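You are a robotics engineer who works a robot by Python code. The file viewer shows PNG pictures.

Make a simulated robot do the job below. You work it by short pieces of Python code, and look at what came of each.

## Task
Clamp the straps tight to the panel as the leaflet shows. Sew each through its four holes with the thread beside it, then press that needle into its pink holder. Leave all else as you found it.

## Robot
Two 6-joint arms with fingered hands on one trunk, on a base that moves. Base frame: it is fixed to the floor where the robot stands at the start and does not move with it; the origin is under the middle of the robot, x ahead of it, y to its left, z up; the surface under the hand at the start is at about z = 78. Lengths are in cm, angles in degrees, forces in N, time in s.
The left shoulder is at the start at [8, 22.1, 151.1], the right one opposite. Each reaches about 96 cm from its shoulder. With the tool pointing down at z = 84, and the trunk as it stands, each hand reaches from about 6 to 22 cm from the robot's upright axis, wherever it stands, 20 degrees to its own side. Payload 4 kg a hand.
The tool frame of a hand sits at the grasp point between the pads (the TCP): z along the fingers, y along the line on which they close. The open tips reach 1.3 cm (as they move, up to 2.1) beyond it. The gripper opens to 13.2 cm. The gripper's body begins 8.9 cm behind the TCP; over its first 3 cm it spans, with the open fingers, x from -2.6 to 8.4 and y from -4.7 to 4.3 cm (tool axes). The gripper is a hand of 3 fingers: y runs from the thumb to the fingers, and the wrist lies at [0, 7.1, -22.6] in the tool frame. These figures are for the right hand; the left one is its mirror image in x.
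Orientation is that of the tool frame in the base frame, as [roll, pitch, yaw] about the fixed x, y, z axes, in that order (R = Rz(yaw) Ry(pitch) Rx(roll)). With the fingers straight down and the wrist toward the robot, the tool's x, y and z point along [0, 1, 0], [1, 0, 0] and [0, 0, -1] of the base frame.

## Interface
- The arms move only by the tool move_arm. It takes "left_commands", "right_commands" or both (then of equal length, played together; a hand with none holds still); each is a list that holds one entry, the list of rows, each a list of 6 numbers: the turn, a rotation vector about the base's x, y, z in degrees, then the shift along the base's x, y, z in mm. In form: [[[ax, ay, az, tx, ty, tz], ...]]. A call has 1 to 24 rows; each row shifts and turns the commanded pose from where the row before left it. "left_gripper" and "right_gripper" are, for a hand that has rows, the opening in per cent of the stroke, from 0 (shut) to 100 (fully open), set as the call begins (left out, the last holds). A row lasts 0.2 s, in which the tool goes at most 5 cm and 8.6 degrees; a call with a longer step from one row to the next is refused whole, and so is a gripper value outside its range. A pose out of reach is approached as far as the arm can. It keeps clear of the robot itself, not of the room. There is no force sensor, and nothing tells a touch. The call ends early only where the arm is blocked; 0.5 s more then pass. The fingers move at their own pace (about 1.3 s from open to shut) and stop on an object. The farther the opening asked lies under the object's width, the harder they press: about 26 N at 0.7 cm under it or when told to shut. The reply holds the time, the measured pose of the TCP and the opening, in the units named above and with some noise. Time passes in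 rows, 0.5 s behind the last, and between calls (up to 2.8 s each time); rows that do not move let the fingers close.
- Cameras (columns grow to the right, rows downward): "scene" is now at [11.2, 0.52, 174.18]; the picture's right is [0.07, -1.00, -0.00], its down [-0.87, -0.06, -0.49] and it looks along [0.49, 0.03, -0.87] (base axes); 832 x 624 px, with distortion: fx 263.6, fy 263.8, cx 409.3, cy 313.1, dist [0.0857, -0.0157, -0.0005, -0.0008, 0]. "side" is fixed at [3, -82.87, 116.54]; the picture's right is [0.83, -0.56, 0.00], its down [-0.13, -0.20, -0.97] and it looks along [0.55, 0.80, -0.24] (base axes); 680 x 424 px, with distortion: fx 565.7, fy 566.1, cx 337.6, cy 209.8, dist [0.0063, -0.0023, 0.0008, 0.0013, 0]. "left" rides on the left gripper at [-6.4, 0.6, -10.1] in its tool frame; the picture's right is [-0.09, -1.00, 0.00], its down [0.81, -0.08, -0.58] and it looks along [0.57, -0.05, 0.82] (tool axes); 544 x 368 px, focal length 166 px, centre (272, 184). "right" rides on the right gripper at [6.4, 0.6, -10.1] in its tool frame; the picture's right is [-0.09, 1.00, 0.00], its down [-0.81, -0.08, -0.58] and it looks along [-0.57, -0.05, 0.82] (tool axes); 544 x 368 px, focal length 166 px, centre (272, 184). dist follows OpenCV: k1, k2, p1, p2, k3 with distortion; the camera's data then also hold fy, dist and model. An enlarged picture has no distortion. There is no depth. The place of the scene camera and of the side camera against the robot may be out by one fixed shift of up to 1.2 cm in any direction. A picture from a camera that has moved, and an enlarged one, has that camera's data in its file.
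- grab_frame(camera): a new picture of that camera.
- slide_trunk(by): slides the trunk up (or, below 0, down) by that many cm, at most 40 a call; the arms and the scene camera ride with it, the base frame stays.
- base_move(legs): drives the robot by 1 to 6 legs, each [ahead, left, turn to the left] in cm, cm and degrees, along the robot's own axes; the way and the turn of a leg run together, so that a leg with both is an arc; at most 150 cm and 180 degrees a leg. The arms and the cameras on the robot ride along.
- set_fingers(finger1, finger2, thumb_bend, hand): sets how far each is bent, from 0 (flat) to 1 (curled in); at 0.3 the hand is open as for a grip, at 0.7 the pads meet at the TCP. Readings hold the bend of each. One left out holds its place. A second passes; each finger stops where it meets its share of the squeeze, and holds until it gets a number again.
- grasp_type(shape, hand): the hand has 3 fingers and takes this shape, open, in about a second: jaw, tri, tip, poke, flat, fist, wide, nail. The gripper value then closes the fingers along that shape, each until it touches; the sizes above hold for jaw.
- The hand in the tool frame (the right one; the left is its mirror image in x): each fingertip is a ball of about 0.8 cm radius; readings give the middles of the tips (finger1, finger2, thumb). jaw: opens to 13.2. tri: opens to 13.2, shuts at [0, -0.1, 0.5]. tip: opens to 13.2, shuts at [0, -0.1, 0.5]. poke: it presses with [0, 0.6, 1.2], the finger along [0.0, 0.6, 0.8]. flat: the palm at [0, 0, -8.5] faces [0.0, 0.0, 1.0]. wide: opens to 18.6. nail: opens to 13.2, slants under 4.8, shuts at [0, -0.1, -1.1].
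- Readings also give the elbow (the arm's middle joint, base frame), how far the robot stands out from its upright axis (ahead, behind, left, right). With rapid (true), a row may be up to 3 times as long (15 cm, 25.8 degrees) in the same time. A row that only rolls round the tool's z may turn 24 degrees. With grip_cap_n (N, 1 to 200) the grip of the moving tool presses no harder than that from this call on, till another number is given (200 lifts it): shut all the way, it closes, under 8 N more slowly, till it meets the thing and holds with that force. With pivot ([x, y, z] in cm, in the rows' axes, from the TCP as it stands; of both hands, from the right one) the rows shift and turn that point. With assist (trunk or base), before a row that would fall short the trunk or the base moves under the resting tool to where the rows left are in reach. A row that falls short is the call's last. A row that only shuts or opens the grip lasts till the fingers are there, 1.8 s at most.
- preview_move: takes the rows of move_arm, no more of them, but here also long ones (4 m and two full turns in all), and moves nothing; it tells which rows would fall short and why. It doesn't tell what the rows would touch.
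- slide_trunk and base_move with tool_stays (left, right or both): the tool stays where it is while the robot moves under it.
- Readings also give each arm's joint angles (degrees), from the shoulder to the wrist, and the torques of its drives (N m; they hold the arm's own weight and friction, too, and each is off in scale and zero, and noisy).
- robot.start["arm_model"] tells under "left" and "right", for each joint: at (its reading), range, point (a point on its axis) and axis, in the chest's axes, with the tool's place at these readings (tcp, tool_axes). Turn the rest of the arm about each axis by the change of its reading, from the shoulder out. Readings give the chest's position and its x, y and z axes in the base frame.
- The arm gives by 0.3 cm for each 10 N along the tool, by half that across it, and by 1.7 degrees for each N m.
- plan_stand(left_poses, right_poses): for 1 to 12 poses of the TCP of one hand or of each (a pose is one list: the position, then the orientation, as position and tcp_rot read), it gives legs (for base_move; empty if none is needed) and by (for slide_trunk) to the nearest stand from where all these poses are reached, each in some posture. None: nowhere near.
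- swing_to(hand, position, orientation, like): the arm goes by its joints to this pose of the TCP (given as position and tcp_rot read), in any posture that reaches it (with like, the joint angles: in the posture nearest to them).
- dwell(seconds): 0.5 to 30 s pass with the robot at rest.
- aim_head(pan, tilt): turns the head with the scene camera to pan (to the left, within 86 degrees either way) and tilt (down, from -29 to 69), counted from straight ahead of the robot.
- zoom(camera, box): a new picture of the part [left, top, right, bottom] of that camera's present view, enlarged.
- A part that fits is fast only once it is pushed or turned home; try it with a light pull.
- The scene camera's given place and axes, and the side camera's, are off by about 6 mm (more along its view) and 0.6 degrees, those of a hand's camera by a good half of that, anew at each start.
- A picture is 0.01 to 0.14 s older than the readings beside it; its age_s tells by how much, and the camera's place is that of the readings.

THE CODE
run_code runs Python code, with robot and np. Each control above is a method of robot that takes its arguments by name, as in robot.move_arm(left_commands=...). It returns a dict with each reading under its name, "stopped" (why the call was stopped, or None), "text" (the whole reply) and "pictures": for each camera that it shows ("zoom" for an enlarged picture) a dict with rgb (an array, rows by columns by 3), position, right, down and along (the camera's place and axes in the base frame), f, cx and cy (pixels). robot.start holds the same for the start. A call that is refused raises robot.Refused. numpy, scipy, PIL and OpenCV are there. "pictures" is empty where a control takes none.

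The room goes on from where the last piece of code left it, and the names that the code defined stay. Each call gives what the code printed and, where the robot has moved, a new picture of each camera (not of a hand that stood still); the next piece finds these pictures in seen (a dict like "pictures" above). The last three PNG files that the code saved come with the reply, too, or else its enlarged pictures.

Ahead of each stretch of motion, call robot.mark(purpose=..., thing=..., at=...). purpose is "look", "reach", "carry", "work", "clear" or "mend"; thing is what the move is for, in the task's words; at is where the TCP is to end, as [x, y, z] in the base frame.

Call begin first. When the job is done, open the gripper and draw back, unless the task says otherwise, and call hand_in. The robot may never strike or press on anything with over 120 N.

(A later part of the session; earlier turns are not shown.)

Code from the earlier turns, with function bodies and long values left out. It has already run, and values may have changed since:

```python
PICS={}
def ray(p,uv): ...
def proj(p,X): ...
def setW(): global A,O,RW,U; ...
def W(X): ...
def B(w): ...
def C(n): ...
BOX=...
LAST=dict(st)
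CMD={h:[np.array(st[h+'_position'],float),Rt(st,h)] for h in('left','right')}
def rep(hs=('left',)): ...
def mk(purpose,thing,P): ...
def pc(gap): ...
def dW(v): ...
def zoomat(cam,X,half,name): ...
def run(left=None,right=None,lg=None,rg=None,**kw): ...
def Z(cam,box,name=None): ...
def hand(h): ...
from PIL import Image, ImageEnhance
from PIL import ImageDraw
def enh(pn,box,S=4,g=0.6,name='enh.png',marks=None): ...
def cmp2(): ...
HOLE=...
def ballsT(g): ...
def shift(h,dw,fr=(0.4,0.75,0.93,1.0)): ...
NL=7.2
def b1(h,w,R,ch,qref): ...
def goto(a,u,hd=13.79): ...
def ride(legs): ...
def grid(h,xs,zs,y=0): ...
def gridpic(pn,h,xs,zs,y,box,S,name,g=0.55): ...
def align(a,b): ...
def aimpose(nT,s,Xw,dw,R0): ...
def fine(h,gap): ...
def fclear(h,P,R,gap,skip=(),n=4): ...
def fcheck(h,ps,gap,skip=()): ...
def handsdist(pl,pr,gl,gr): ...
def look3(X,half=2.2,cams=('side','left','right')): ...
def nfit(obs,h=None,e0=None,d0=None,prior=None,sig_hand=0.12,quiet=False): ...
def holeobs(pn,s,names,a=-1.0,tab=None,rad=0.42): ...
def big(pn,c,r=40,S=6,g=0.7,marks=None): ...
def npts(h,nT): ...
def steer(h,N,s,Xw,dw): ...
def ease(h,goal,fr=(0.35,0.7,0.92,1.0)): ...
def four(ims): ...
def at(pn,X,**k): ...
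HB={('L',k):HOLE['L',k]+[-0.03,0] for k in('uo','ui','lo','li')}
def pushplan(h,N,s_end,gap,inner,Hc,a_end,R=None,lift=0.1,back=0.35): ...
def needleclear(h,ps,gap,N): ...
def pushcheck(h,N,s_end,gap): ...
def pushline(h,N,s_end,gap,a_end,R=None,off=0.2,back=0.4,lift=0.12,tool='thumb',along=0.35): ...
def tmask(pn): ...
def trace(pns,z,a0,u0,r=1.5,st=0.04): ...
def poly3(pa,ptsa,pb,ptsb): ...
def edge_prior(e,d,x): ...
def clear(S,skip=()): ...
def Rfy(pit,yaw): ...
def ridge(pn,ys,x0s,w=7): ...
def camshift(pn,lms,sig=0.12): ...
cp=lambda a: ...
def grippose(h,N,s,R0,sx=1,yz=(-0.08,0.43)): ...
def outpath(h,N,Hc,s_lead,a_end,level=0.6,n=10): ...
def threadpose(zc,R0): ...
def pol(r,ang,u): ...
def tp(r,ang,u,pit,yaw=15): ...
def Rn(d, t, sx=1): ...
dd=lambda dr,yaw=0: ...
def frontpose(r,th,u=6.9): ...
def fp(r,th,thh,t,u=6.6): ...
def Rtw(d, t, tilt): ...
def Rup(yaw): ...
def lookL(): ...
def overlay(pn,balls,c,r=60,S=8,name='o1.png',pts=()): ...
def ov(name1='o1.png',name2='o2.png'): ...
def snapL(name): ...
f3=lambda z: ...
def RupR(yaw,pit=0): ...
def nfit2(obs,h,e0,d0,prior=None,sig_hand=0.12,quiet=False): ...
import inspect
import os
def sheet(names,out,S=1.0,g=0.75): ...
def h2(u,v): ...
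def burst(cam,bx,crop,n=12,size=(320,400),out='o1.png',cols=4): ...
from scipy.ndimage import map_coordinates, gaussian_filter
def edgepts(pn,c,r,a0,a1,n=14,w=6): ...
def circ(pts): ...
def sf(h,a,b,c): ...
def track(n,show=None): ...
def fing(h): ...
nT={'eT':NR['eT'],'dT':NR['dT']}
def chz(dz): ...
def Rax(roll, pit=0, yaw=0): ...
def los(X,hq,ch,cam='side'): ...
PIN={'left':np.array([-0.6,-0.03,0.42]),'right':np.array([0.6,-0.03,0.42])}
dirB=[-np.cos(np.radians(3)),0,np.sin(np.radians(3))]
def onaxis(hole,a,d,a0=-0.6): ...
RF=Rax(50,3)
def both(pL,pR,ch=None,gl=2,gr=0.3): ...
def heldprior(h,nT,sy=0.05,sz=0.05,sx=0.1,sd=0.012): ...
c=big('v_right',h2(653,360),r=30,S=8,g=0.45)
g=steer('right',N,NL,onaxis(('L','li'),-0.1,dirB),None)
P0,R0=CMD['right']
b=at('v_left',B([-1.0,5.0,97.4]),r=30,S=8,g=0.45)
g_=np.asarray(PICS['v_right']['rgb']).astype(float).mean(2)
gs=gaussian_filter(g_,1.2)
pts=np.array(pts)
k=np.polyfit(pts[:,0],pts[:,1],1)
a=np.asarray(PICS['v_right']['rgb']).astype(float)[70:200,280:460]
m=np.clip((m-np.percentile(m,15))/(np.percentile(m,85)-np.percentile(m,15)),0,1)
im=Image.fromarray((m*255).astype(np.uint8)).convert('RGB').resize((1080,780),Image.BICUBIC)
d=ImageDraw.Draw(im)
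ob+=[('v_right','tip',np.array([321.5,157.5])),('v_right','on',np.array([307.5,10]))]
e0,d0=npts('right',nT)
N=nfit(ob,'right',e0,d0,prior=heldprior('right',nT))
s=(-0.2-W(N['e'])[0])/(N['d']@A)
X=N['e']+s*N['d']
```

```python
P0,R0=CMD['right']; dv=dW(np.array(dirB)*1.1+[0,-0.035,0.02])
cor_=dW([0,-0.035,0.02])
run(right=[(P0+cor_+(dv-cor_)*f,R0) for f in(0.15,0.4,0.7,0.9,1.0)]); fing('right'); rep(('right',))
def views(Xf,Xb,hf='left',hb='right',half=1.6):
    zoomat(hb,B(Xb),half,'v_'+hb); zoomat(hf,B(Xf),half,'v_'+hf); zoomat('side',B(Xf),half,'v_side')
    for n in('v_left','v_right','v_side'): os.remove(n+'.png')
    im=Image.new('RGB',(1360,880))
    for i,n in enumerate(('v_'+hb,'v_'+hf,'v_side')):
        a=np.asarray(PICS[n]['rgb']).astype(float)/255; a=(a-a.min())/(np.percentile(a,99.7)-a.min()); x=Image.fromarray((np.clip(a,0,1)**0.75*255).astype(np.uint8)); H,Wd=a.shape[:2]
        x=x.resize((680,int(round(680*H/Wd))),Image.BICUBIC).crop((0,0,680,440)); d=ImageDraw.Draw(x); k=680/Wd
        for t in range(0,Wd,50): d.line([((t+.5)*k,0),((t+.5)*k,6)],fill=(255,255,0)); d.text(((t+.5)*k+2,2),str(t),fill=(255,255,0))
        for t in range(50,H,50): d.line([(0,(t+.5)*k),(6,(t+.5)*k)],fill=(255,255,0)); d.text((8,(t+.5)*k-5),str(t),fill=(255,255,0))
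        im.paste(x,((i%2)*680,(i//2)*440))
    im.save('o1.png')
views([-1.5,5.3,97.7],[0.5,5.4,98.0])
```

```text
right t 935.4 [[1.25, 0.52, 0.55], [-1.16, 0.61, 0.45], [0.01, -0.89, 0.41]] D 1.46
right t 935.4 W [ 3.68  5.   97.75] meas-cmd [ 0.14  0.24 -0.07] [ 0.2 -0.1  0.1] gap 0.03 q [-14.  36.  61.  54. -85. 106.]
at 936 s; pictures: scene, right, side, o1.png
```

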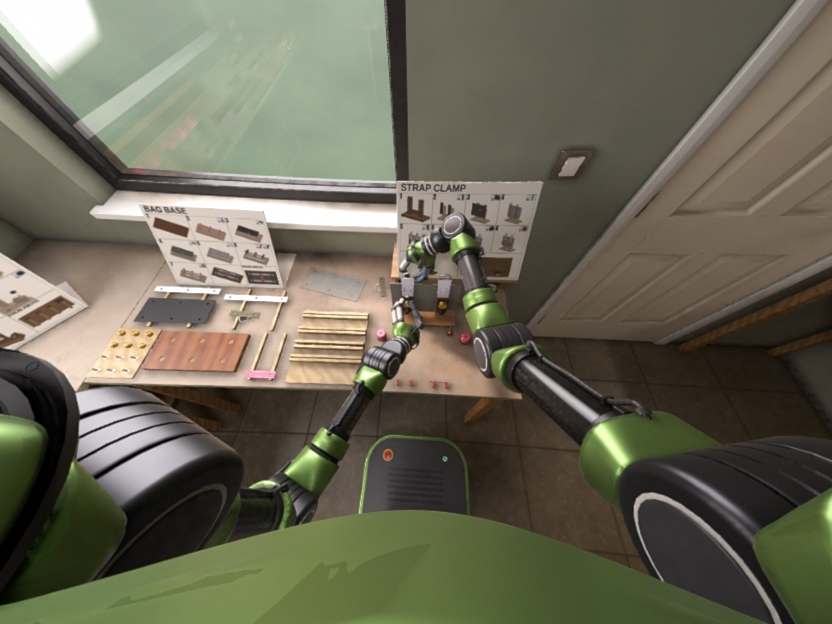

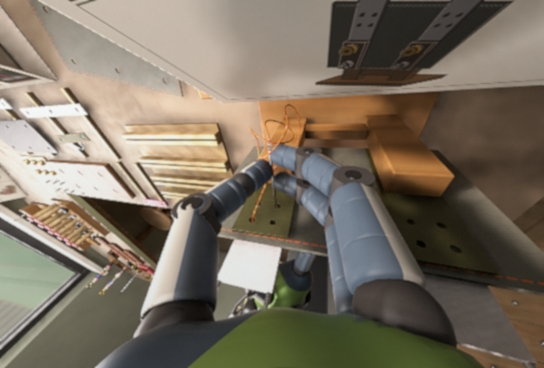

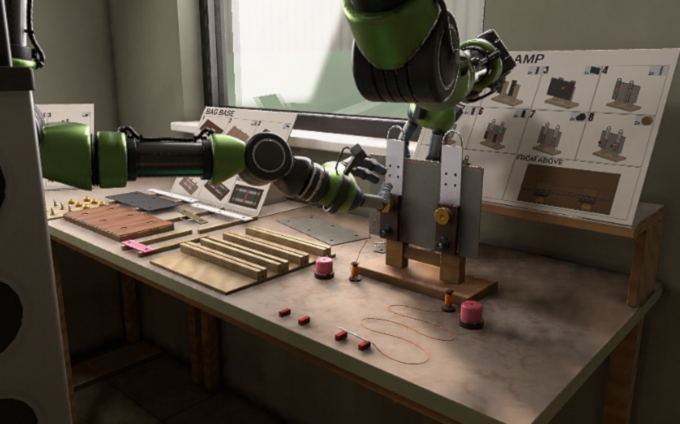

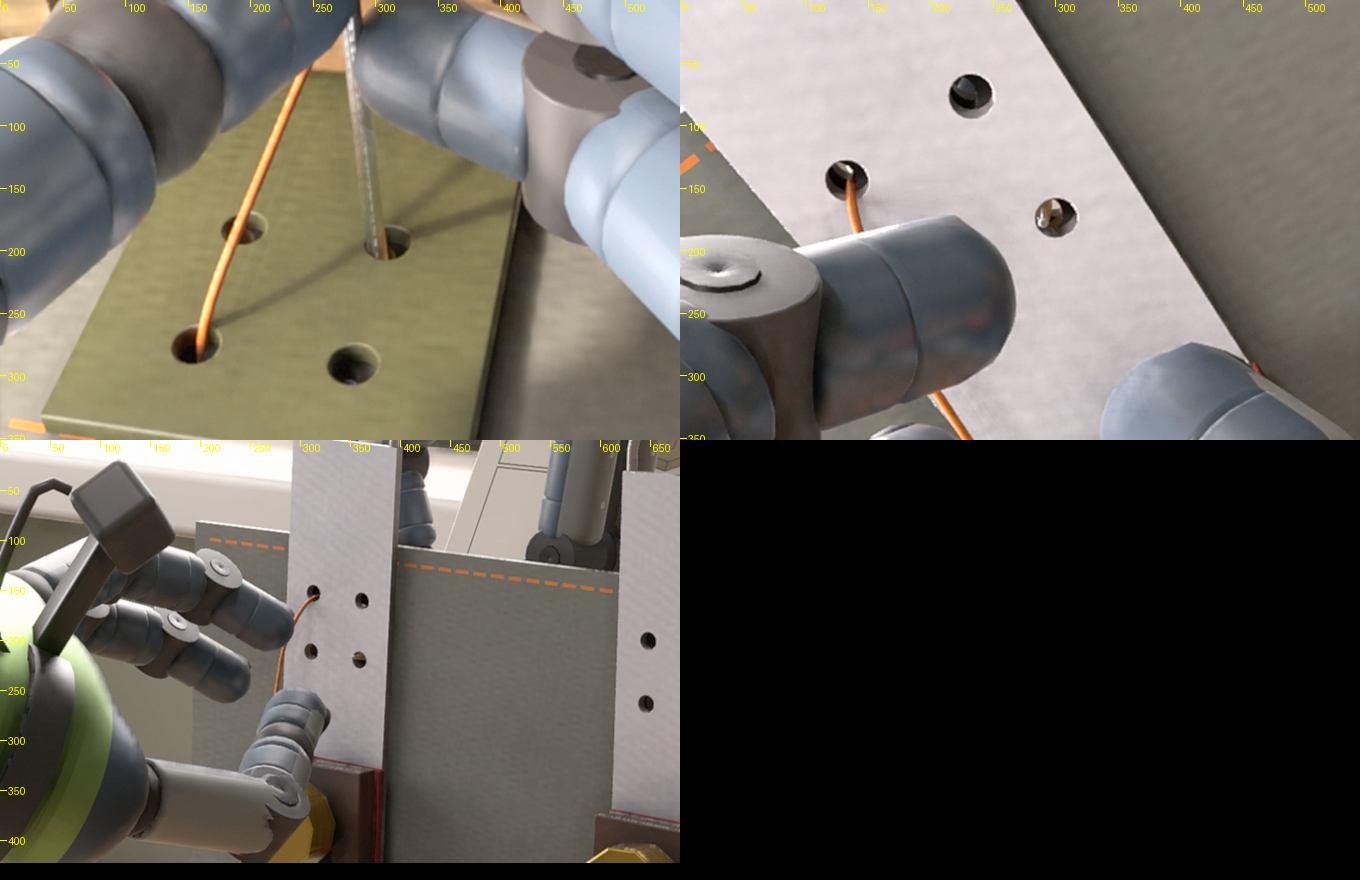

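```python
Z('right',[230,130,320,191],'v_r2'); os.remove('v_r2.png')
four([big('v_left',(300,173),r=30,S=8,g=0.5),big('v_side',(358,220),r=20,S=12,g=0.5),big('v_right',(308,190),r=40,S=6,g=0.6),at('v_r2',npts('right',nT)[0],r=60,S=4,g=0.7)])
print(proj(C('v_r2'),npts('right',nT)[0]))
```

```text
[234.01  57.55]
at 936 s; pictures: o1.png
```

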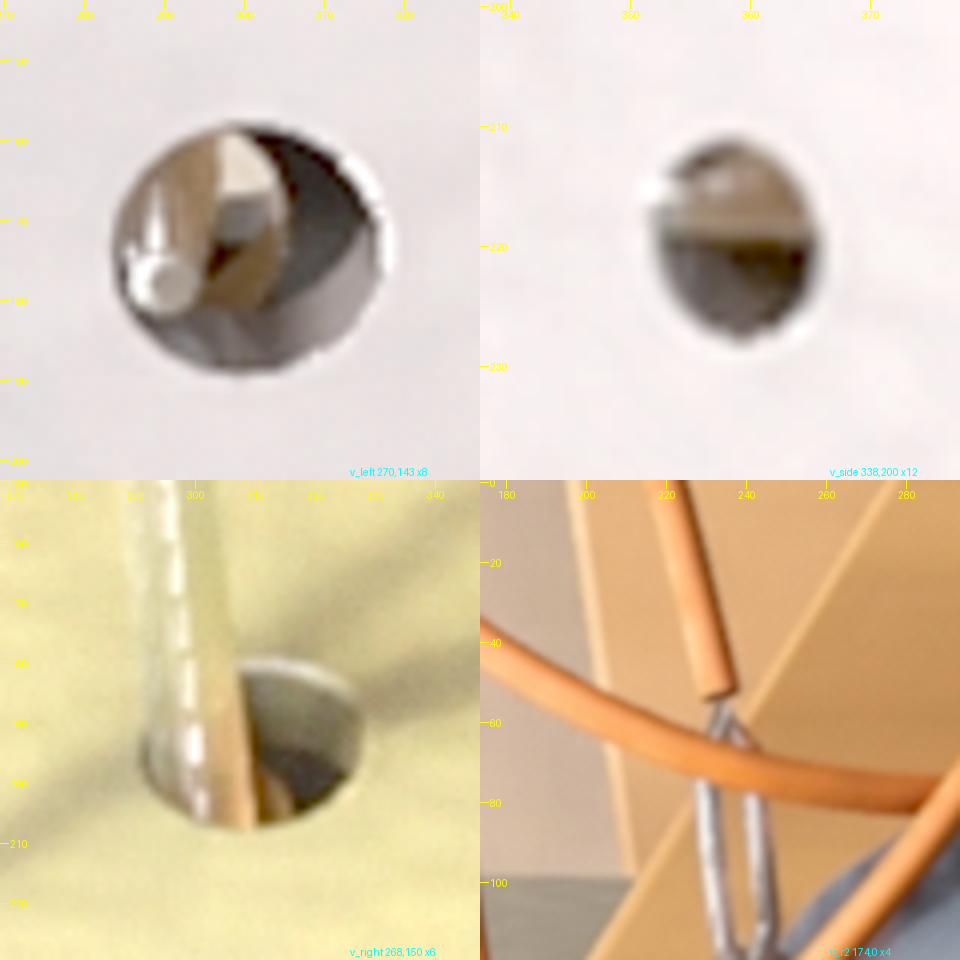

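```python
ob=[('v_right',np.r_[-0.2,HB['L','li']],np.array((309.5,193.2)),0.7),('v_right','on',np.array((300,195))),('v_right','on',np.array((296,152))),('v_r2','eye',np.array((234.5,54.5))),
    ('v_left',np.r_[-1,HOLE['L','li']],np.array((300.7,173.5)),0.5),('v_left','tip',np.array((290,178)),0.5),('v_side',np.r_[-1,HOLE['L','li']],np.array((358.8,219.3)),0.4),('v_side','tip',np.array((352,215.3)),0.6)]
ob+=holeobs('v_side','L',['ui','lo'])+holeobs('v_left','L',['ui'])
e0,d0=npts('right',nT)
N=nfit(ob,'right',e0,d0,prior=heldprior('right',nT))
print('hand',W(hand('right')[0]+N['off']['right']),'cmd',W(CMD['right'][0]))
```

```text
eye [ 5.96  5.08 97.19] tip [-1.23  5.07 97.56] dir [-0.999, -0.001, 0.051] 
  offs L [ 0.15  0.03 -0.02] R [-0.02 -0.1  -0.03] side [-0.    0.   -0.01] scene [0. 0. 0.] 
  res [ 0.9 -0.1 -0.5 -1.   0.2  0.  -0.6 -0.1  0.6 -0.6  0.4  0.1 -0.9  0.8 -0.5 -0.2  0.7 -0.8  0.   0.9  0.3  0.1  0.2  0.  -0.2  0.1] sd [0.04 0.02 0.05 0.   0.01]
   right tool frame: eye [ 2.4  -0.15  0.44] tip [-4.8  -0.14  0.49] dir [-1.0, 0.0, 0.007]
hand [ 3.58  4.82 97.71] cmd [ 3.54  4.76 97.82]
at 936 s; pictures: none, as the robot has not moved
```

```python
P0,R0=CMD['right']; cor_=dW([0,-0.02,-0.10]); dv=dW(np.array(dirB)*1.62)
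pR=[(P0+cor_*min(1,f*4)+dv*f,R0) for f in(0.12,0.32,0.55,0.77,0.93,1.0)]
off=hand('right')[0]+N['off']['right']-P0
print(fclear('right',pR[-1][0]+off,R0,-0.1)); print(BOX['pan'],BOX['gL'])
offL=hand('left')[0]+N['off']['left']-CMD['left'][0]; print(RW.T@offL)
gL=(B([-3.6,5.05,97.6])-RF@PIN['left']-offL,RF)
pL=ease('left',gL,(0.12,0.32,0.55,0.77,0.93,1.0))
mk('work','left needle',pR[-1][0]); run(left=pL,right=pR); fing('right'); rep(('left','right'))
views([-2.3,5.1,97.6],[0.8,5.4,98.0])
```

```text
[(0.0, 'pan', 'hub'), (0.1, 'gL', 'fing'), (0.5, 'sL', 'fing'), (1.7, 'postL', 'fing')]
((-0.8, -0.4), (-10.1, 10.1), (85.8, 100.95)) ((-0.5, -0.2), (4.05, 7.95), (85.8, 100.5))
[ 0.15 -0.1  -0.08]
right t 937.4 [[1.25, 0.52, 0.55], [-1.16, 0.61, 0.45], [0.01, -0.89, 0.41]] D 1.46
left t 937.4 W [-4.04  5.37 97.18] meas-cmd [ 0.16 -0.19 -0.08] [ 0.  -0.1  0.1] gap 1.04 q [-24. -13. 100.  20. -26.  36.]
right t 937.4 W [ 1.9   4.93 97.71] meas-cmd [-0.02  0.2  -0.1 ] [ 0.2 -0.1  0.1] gap 0.03 q [-14.  33.  66.  54. -86. 108.]
at 938 s; pictures: scene, right, left, side, o1.png
```

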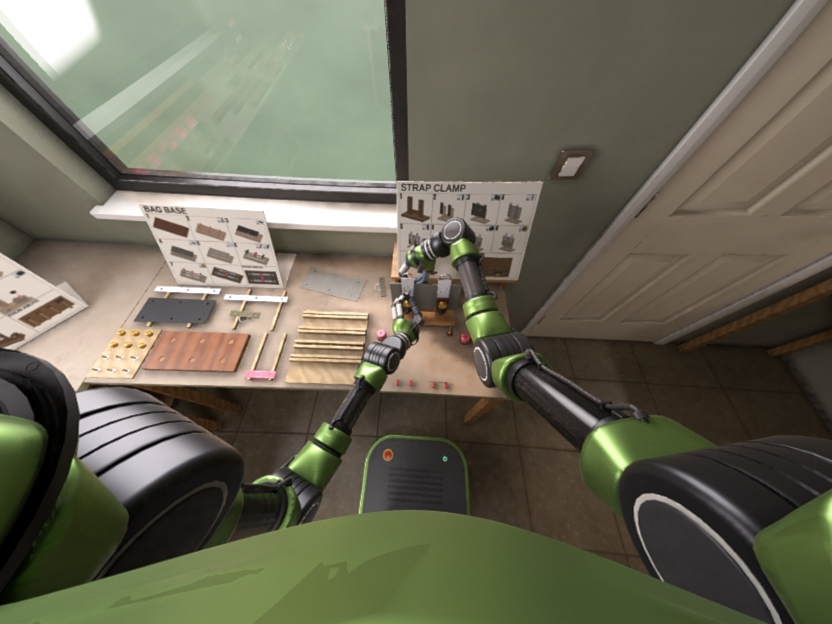

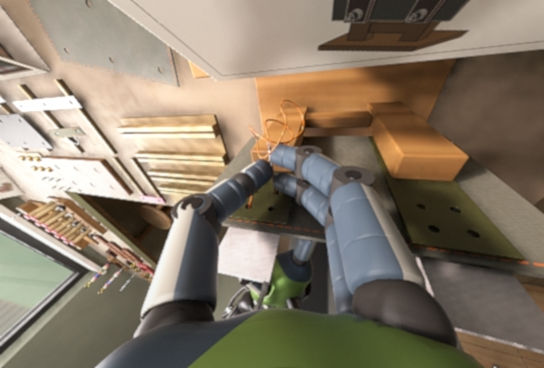

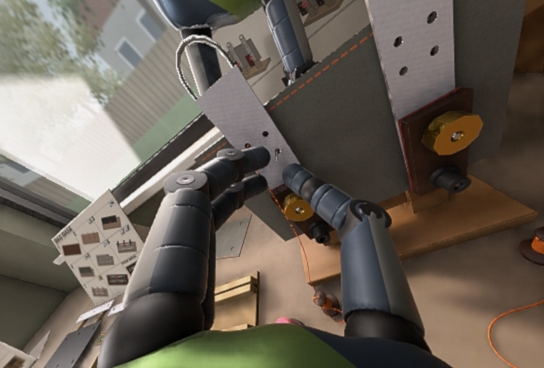

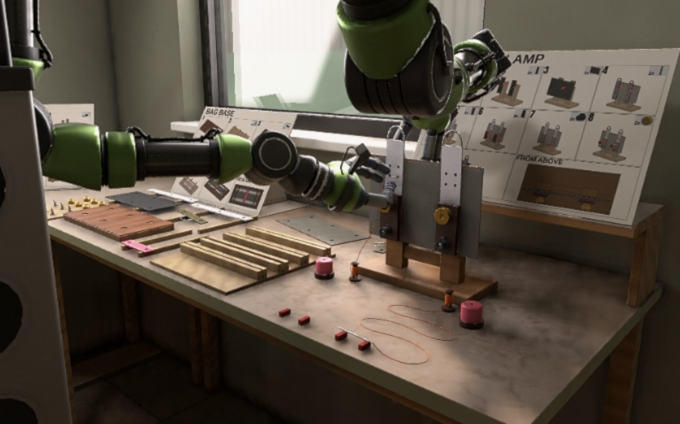

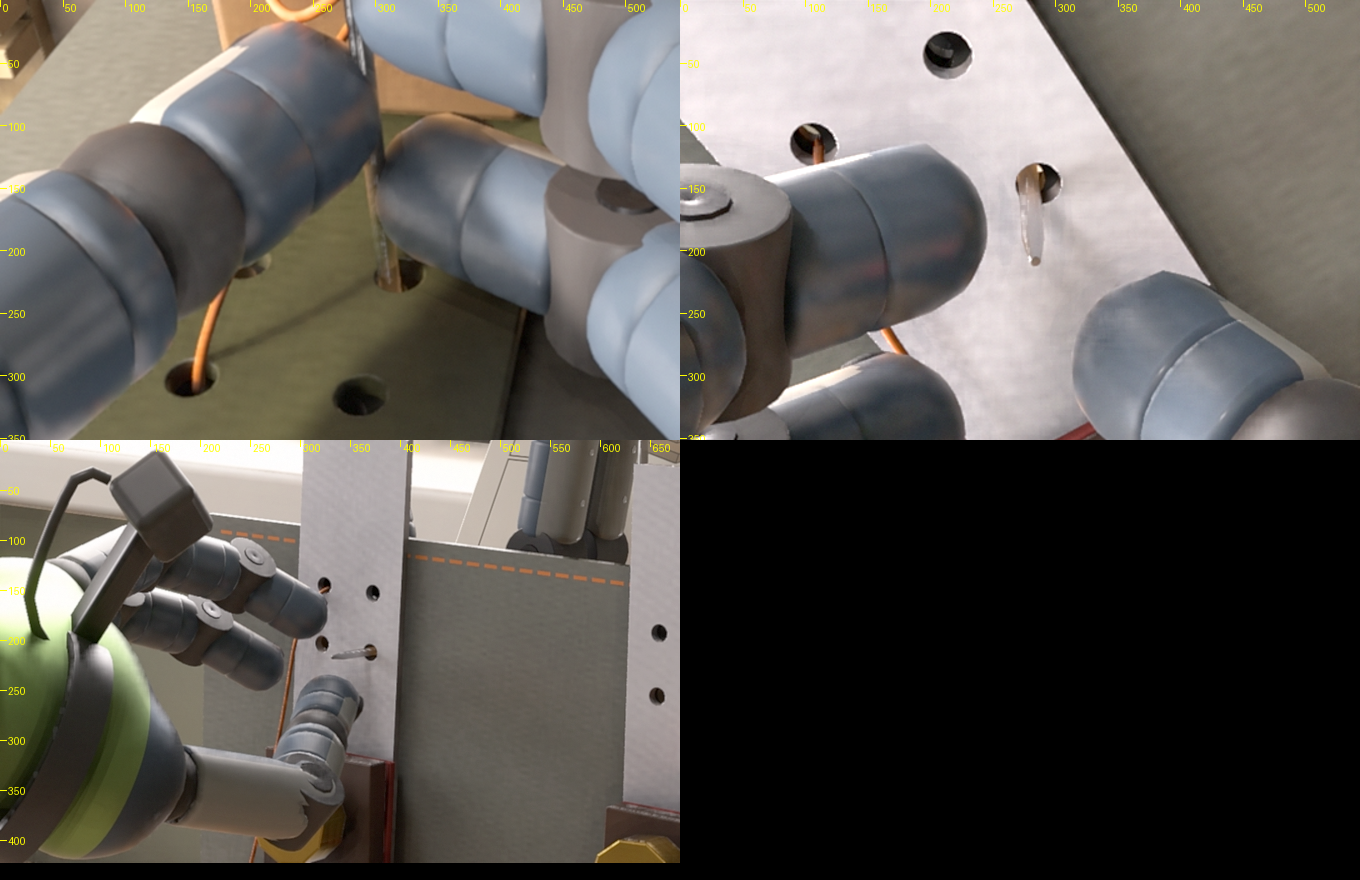

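```python
four([big('v_left',(285,178),r=40,S=6,g=0.7),big('v_side',(350,215),r=30,S=8,g=0.7),big('v_side',(305,205),r=60,S=4,g=0.7),big('v_left',(280,220),r=120,S=2,g=0.7)])
print(LAST['left_fingertips'])
```

```text
[[-1.22, 1.31, 0.48], [1.19, 1.28, 0.52], [-0.01, -1.41, 0.41]]
at 938 s; pictures: o1.png
```

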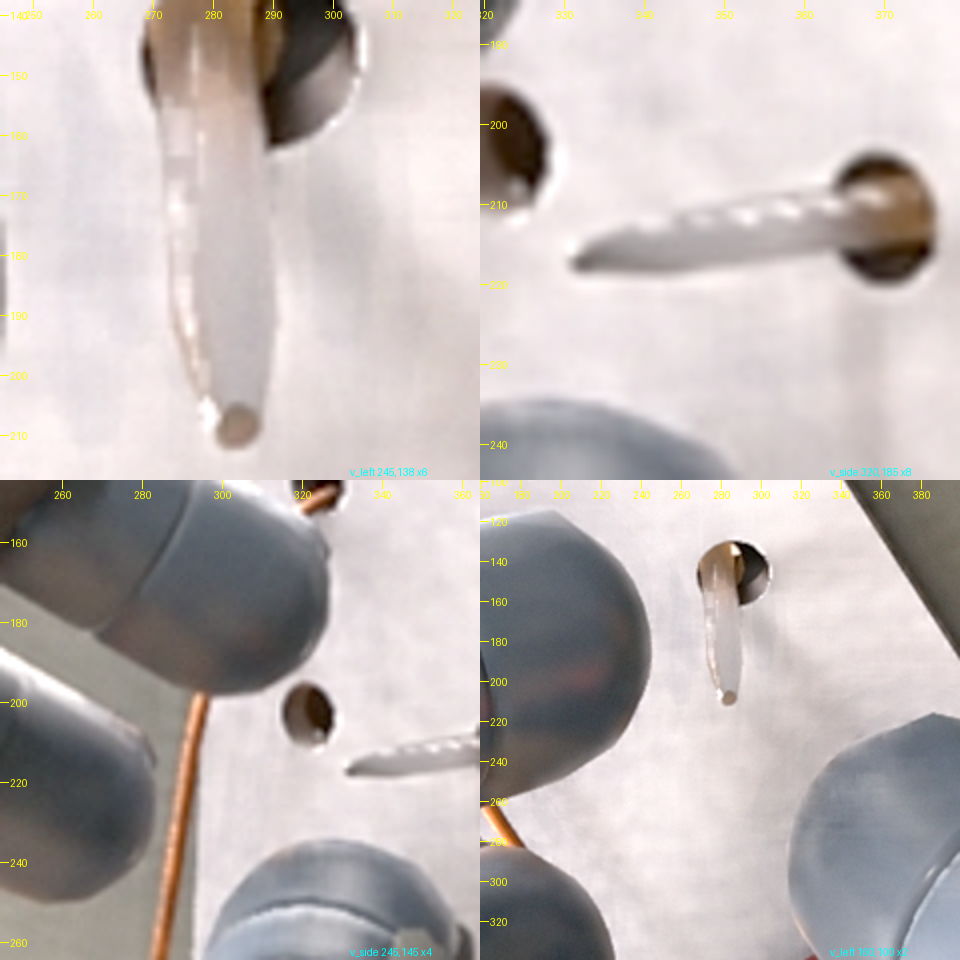

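```python
fL=np.array([[-1.2,1.3,0.5],[1.2,1.3,0.5],[0,-1.41,0.41]]); A2=np.array
ob=[('v_left',np.r_[-1,HOLE['L','li']],A2((286.3,146.2)),0.6),('v_left','tip',A2((283.8,208.3)),0.5),('v_left','on',A2((280.7,165)),0.7),
    ('v_side',np.r_[-1,HOLE['L','li']],A2((370,211.6)),0.4),('v_side','tip',A2((331,217.3)),0.5),('v_side','on',A2((360,212.2)),0.5)]
ob+=holeobs('v_side','L',['ui','lo'])+holeobs('v_left','L',['ui'])
for i,ps in((0,[(326.5,172),(321,188),(303,198)]),(1,[(283,225),(277,241),(260,249.5)]),(2,[(328,234),(310,240),(348,241),(299,253)])):
    ob+=[('v_side',('rim','left',fL[i]),A2(p,float),1.2) for p in ps]
e0,d0=npts('right',nT)
N=nfit2(ob,None,e0,d0,prior=heldprior('right',nT))
def intool(h,N,X): P,R=hand(h); return R.T@(X-P-N['off'][h])
print('tip in L',intool('left',N,N['e']+NL*N['d']),'dir',hand('left')[1].T@N['d'])
# how the hand camera sees the same fingertips
P,R=hand('left'); cam=C('v_left')
for i,p in((0,(244.3,182)),(0,(230,228)),(2,(313.5,296)),(2,(335,243))):
    o,v=ray(cam,A2(p,float)); w=P+R@fL[i]-o; print(i,round(np.linalg.norm(w-v*(w@v)),2))
```

```text
eye [ 4.41  5.12 97.16] tip [-2.78  5.07 97.49] dir [-0.999, -0.007, 0.046] 
  offs L [-0.09  0.    0.09] R [ 0.08 -0.07 -0.05] 
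  res [-0.2 -1.   0.1  0.4 -0.  -0.2 -0.9  0.4 -1.1  0.3 -0.4 -0.7  0.8 -0.9  1.3  2.1  0.4  1.3  1.1  1.4  0.9 -1.1  3.1  2.7  3.6  3.   0.5  0.3  0.1
  0.   0.4  0.4]
tip in L [-0.5  -0.06  1.44] dir [-0.   -0.01 -1.  ]
0 0.78
0 0.81
2 0.94
2 0.91
at 938 s; pictures: none, as the robot has not moved
```

```python
src=inspect.getsource(nfit2).replace("(dist-0.8)","(dist-(0.9 if abs(what[2][0])<0.5 else 0.8))")
exec(src); SRC_nfit2=src
N=nfit2(ob,None,e0,d0,prior=heldprior('right',nT))
tipL=intool('left',N,N['e']+NL*N['d']); print('tip in L',tipL)
PIN={'left':np.array([-0.635,0.0,0.43]),'right':np.array([0.635,0.0,0.43])}
def pinpose(h,N,s,R0=None,pin=None):
    """commanded pose that puts the two-point pinch on needle point s"""
    dc=CMD[h][0]-(hand(h)[0]+N['off'][h]); R=CMD[h][1] if R0 is None else R0
    Ra=hand(h)[1] if R0 is None else R0
    return N['e']+s*N['d']-Ra@(PIN[h] if pin is None else pin)+dc,R
s_=(-2.03-W(N['e'])[0])/(N['d']@A); gL=pinpose('left',N,s_); print(s_,W(gL[0])-W(CMD['left'][0]))
```

```text
eye [ 4.4   5.12 97.17] tip [-2.79  5.07 97.5 ] dir [-0.999, -0.007, 0.045] 
  offs L [-0.04  0.01  0.07] R [ 0.07 -0.07 -0.04] 
  res [-0.2 -1.1  0.1  0.3 -0.1 -0.4 -0.2  0.2 -0.9  0.3 -0.5 -0.3  0.7 -0.5  0.8  1.4 -0.1  0.5  0.4  0.9  0.1 -1.8  1.   0.7  0.9  0.9  0.5  0.3  0.1
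  0.   0.4  0.4]
tip in L [-0.53 -0.05  1.37]
6.436990807271772 [ 1.7   0.03 -0.19]
at 938 s; pictures: none, as the robot has not moved
```

```python
mk('reach','left needle',gL[0]); run(left=ease('left',gL,(0.25,0.55,0.8,0.95,1.0))); rep(('left',))
views([-2.3,5.1,97.6],[0.8,5.4,98.0])
a=at('v_left',B([-2.0,5.07,97.5]),r=60,S=4,g=0.7); b=at('v_side',B([-2.0,5.07,97.5]),r=60,S=4,g=0.7); im=Image.new('RGB',(960,480)); im.paste(a,(0,0)); im.paste(b,(480,0)); im.save('o2.png')
```

```text
left t 938.7 W [-2.62  5.43 97.02] meas-cmd [-0.13 -0.16 -0.05] [ 0.  -0.2  0. ] gap 1.08 q [-22. -11.  98.  23. -26.  33.]
at 940 s; pictures: scene, left, side, o1.png, o2.png
```

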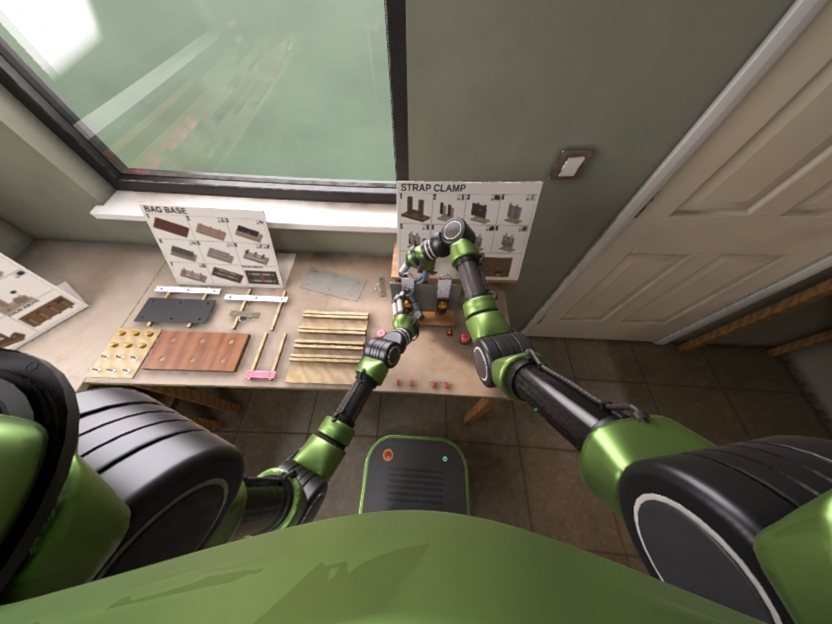

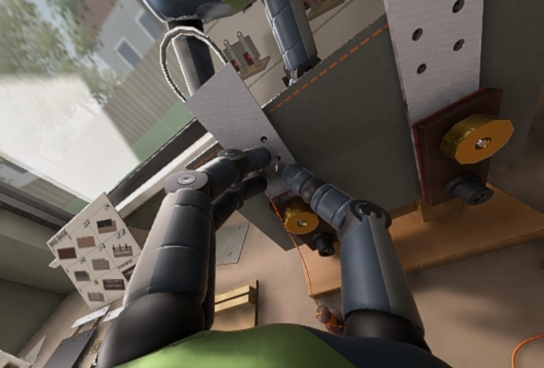

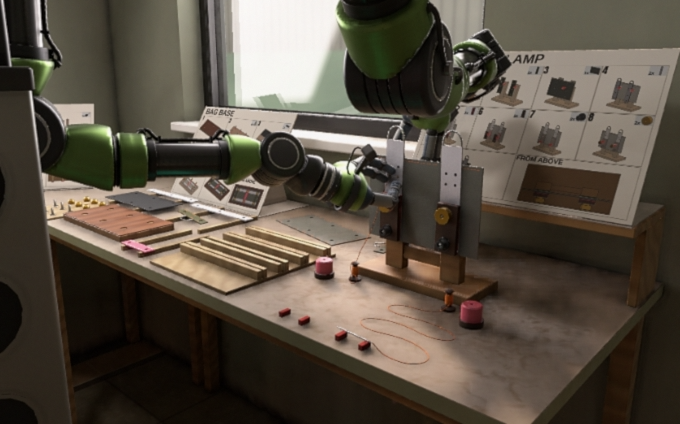

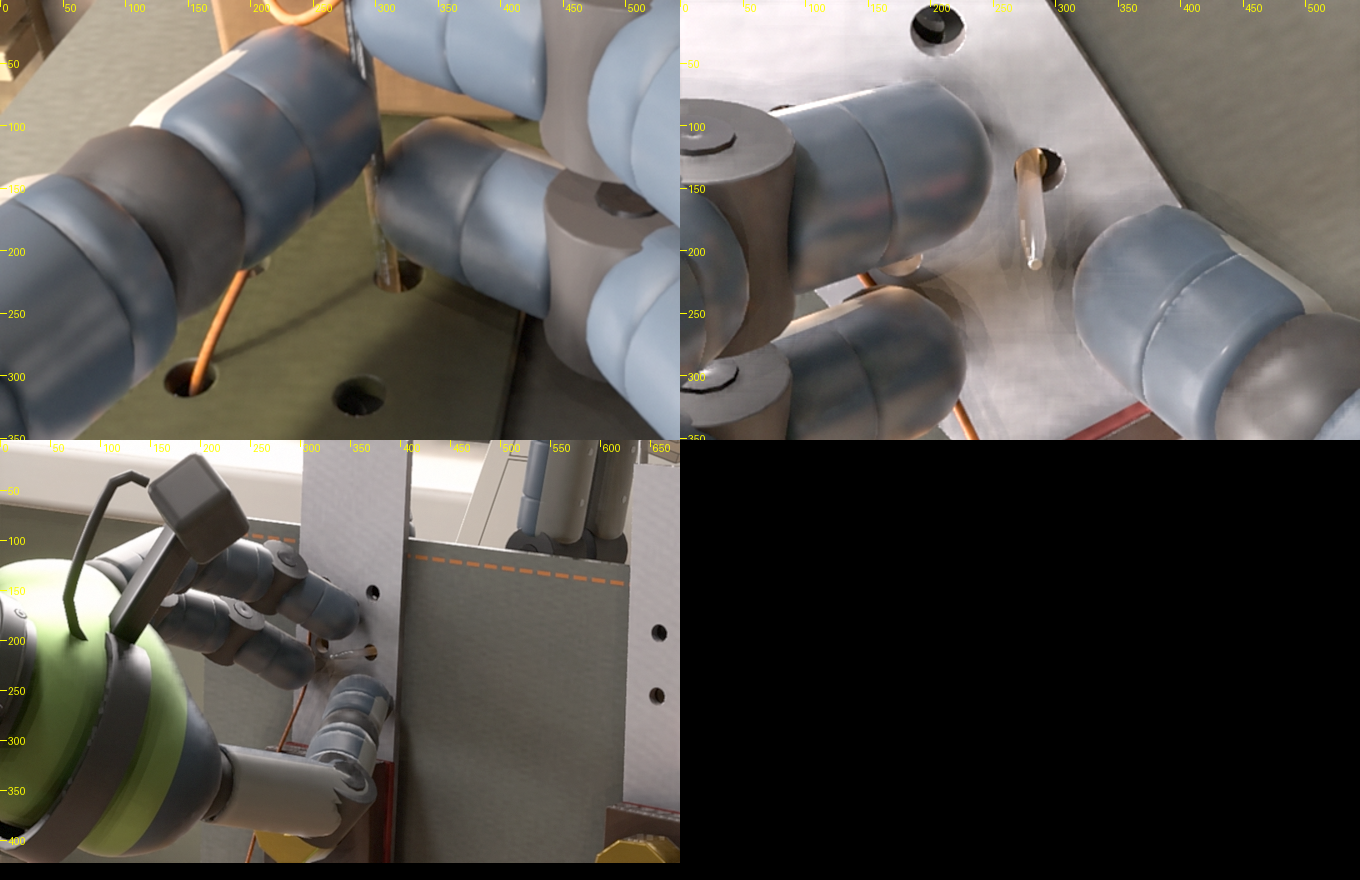

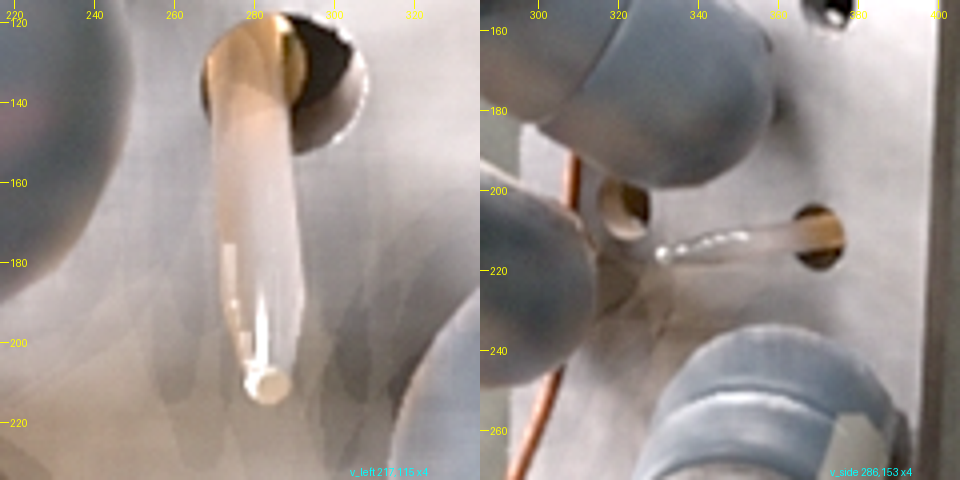

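```python
ob=[('v_left',np.r_[-1,HOLE['L','li']],A2((287.5,135.3)),0.6),('v_left','tip',A2((283.5,210.5)),0.5),('v_left','on',A2((279.8,160)),0.7),
    ('v_side',np.r_[-1,HOLE['L','li']],A2((370,211.6)),0.4),('v_side','tip',A2((331,217.3)),0.5),('v_side','on',A2((360,212.2)),0.5)]
ob+=holeobs('v_side','L',['ui'])+holeobs('v_left','L',['ui'])
for i,ps in((0,[(358.5,176),(352,190.5),(336,199)]),(1,[(314.3,224),(309,240),(292,249)]),(2,[(358,233.7),(340,240),(378,241),(329.5,255)])):
    ob+=[('v_side',('rim','left',fL[i]),A2(p,float),1.2) for p in ps]
N=nfit2(ob,None,N['e'],N['d'],prior=heldprior('right',nT))
print('tip in L',intool('left',N,N['e']+NL*N['d']),intool('left',N,N['e']+(NL-0.7)*N['d']))
```

```text
eye [ 4.36  5.1  97.24] tip [-2.83  5.02 97.57] dir [-0.999, -0.011, 0.046] 
  offs L [-0.13 -0.04  0.13] R [ 0.07 -0.09 -0.  ] 
  res [-2.2  7.6 -0.1  0.4  0.1 -1.1  4.6  0.5 -0.9  0.3  4.6 -5.4  0.7 -8.6  1.6  2.7  2.5  1.4  1.2 -0.6 -0.1  0.1 -0.4  0.2  0.5  0.3 -0.1  0.   0.7
  0.3]
tip in L [-0.59  0.01 -0.13] [-0.59  0.02  0.57]
at 940 s; pictures: none, as the robot has not moved
```

```python
ob2=[o for o in ob if not(o[0]=='v_left' and not isinstance(o[1],(str,tuple)) and o[1][2]>98)]
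N=nfit2(ob2,None,N['e'],N['d'],prior=heldprior('right',nT))
print('tip in L',intool('left',N,N['e']+NL*N['d']),intool('left',N,N['e']+(NL-0.7)*N['d']))
```

```text
eye [ 4.4   5.14 97.22] tip [-2.79  5.07 97.52] dir [-0.999, -0.01, 0.042] 
  offs L [0.01 0.04 0.02] R [ 0.09 -0.06 -0.03] 
  res [ 0.   1.  -0.  -0.2  0.1 -1.4  2.4 -0.7 -0.2  0.5  4.5 -6.7  1.1  1.5  1.1  1.1  0.2 -2.   1.3  1.3  0.4  0.9  0.7  0.2  0.   0.   0.7  0.6]
tip in L [-0.65  0.02 -0.23] [-0.65  0.03  0.47]
at 940 s; pictures: none, as the robot has not moved
```

```python
run(left=[tuple(CMD['left'])],lg=0,grip_cap_n=5); fing('left'); fing('right')
views([-2.0,5.1,97.6],[1.5,5.2,97.8])
a=at('v_left',B([-2.0,5.07,97.5]),r=120,S=2,g=0.7); b=at('v_side',B([-2.0,5.07,97.5]),r=60,S=4,g=0.7); im=Image.new('RGB',(960,480)); im.paste(a,(0,0)); im.paste(b,(480,0)); im.save('o2.png')
```

```text
left t 943.2 [[-1.18, 1.04, 0.58], [1.24, 0.35, 0.62], [0.06, -0.51, 0.48]] D 1.21
right t 943.2 [[1.25, 0.52, 0.55], [-1.19, 0.81, 0.53], [0.01, -0.89, 0.41]] D 1.56
at 944 s; pictures: scene, left, side, o1.png, o2.png
```

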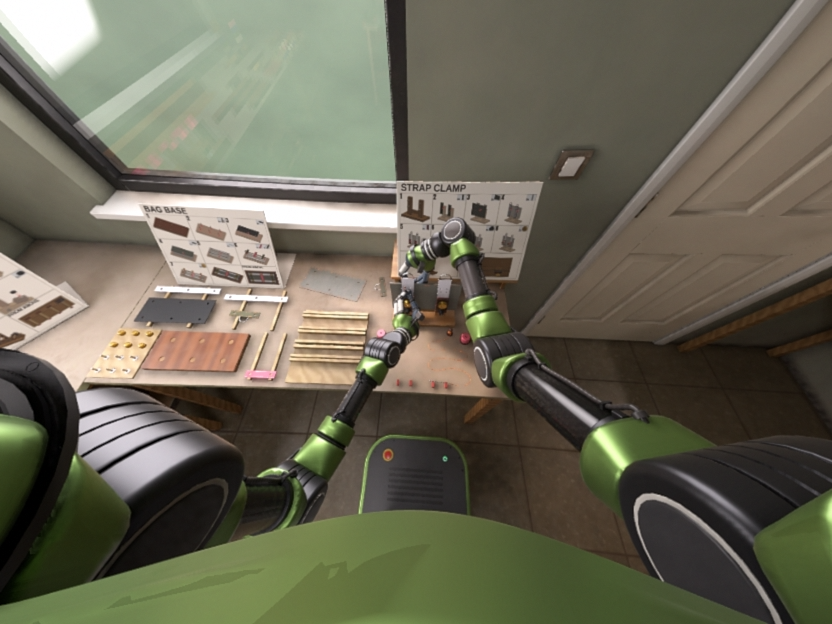

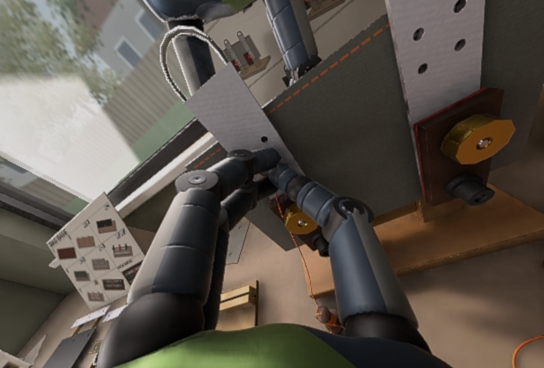

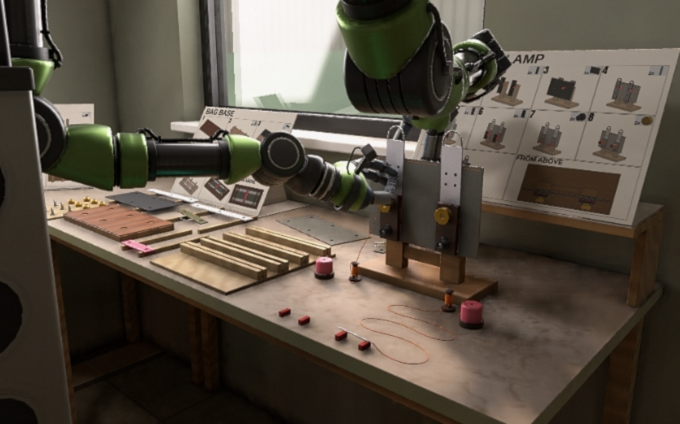

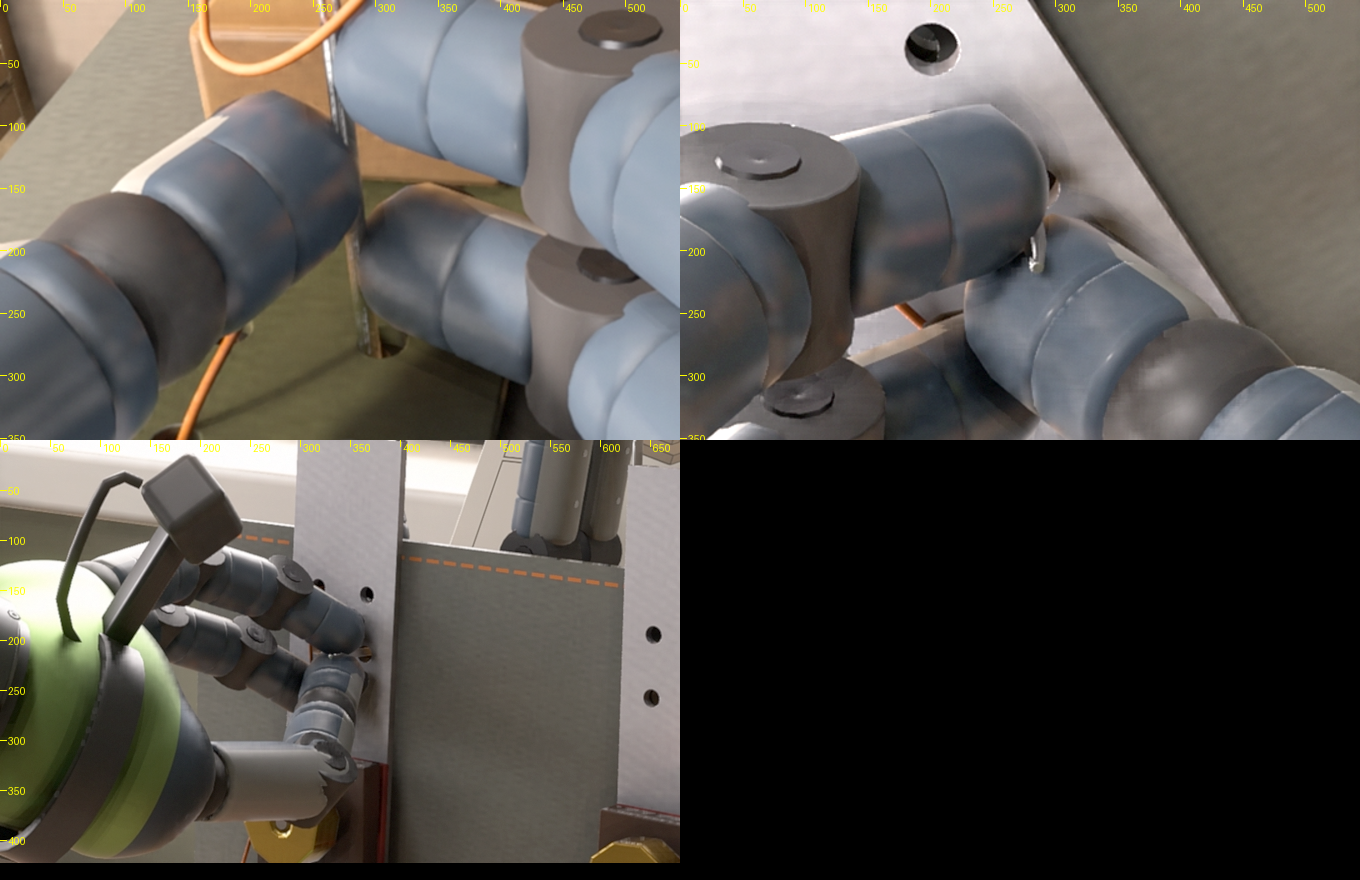

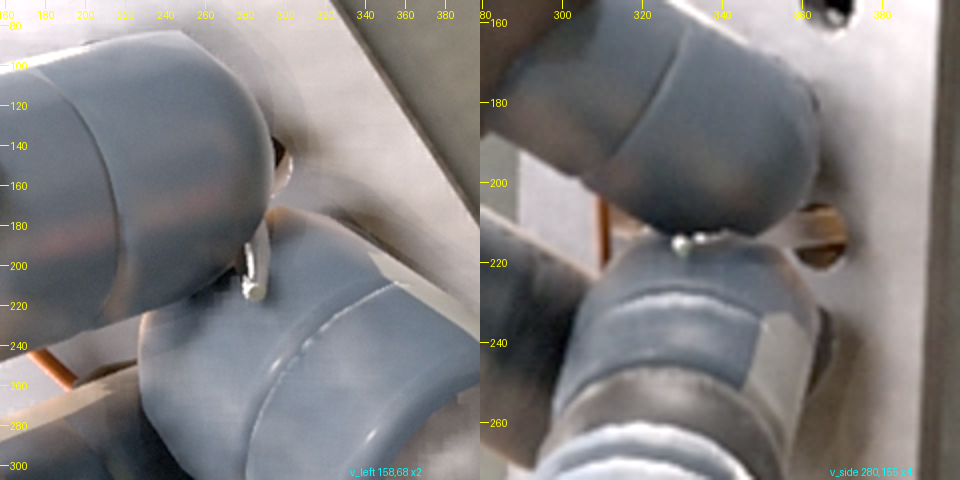

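```python
mk('clear','left needle',CMD['right'][0]); run(right=[tuple(CMD['right'])],rg=pc(1.6)); fing('left'); fing('right')
views([-2.0,5.1,97.6],[2.2,5.2,97.6],half=2.2)
```

```text
left t 945.8 [[-1.21, 0.47, 0.45], [1.21, 0.28, 0.64], [0.05, -0.24, 0.43]] D 0.61
right t 945.8 [[1.22, 1.62, 0.41], [-1.21, 1.58, 0.47], [0.01, -1.67, 0.41]] D 3.27
at 946 s; pictures: scene, right, side, o1.png
```

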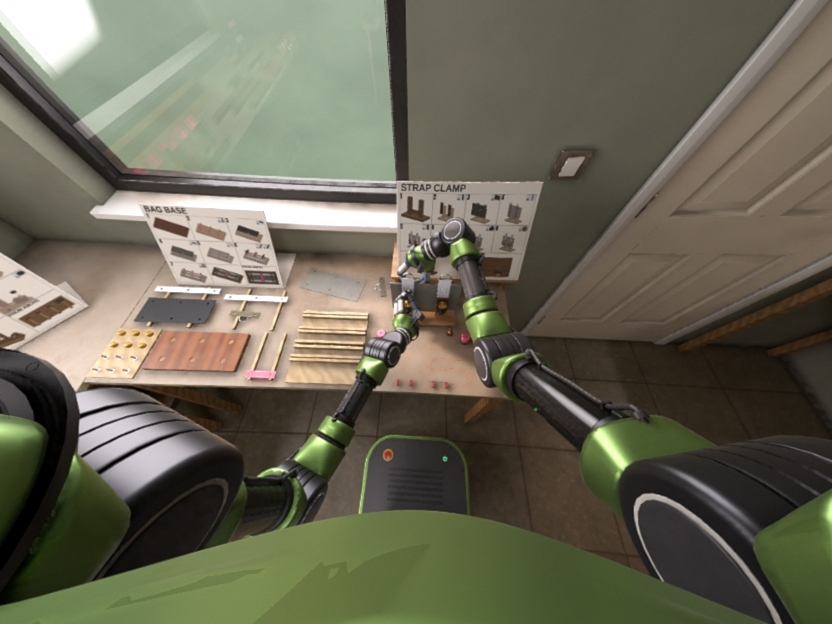

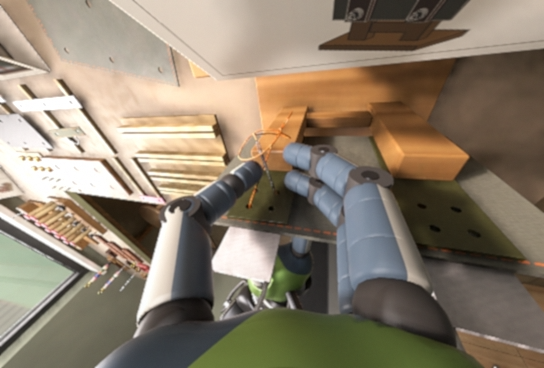

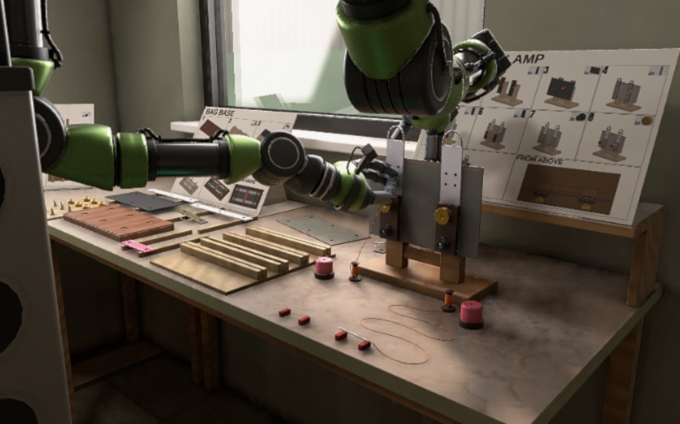

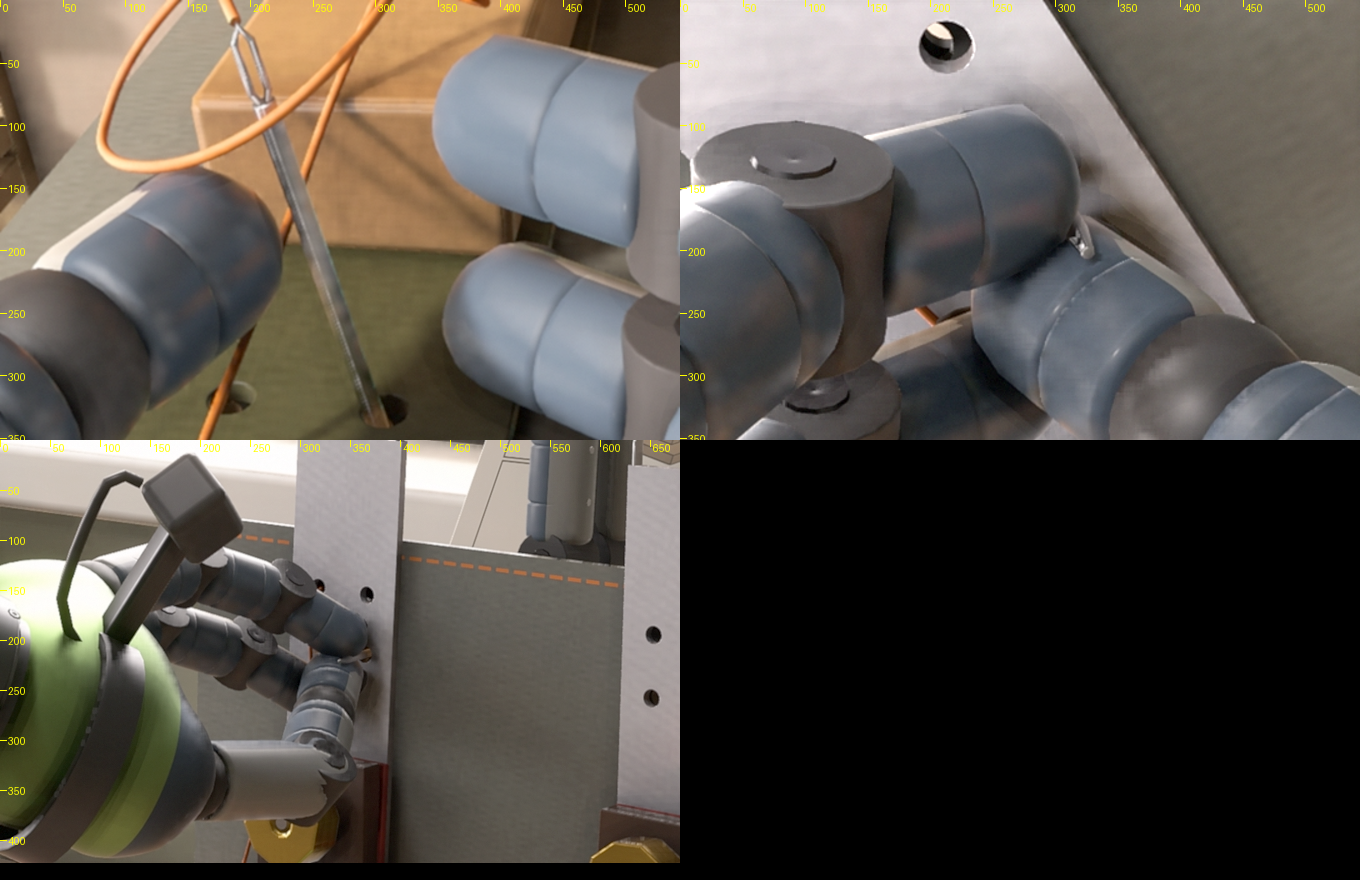

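```python
Z('right',[222,115,322,215],'v_r2')
enh('v_r2',[0,0,PICS['v_r2']['rgb'].shape[1],PICS['v_r2']['rgb'].shape[0]],2,g=0.7,name='o2.png'); os.remove('v_r2.png')
four([big('v_left',(322,190),r=40,S=6,g=0.7),big('v_side',(350,218),r=30,S=8,g=0.7),big('v_right',(300,320),r=40,S=6,g=0.6),big('v_right',(205,55),r=50,S=5,g=0.7)])
```

```text
at 946 s; pictures: o2.png, o1.png
```

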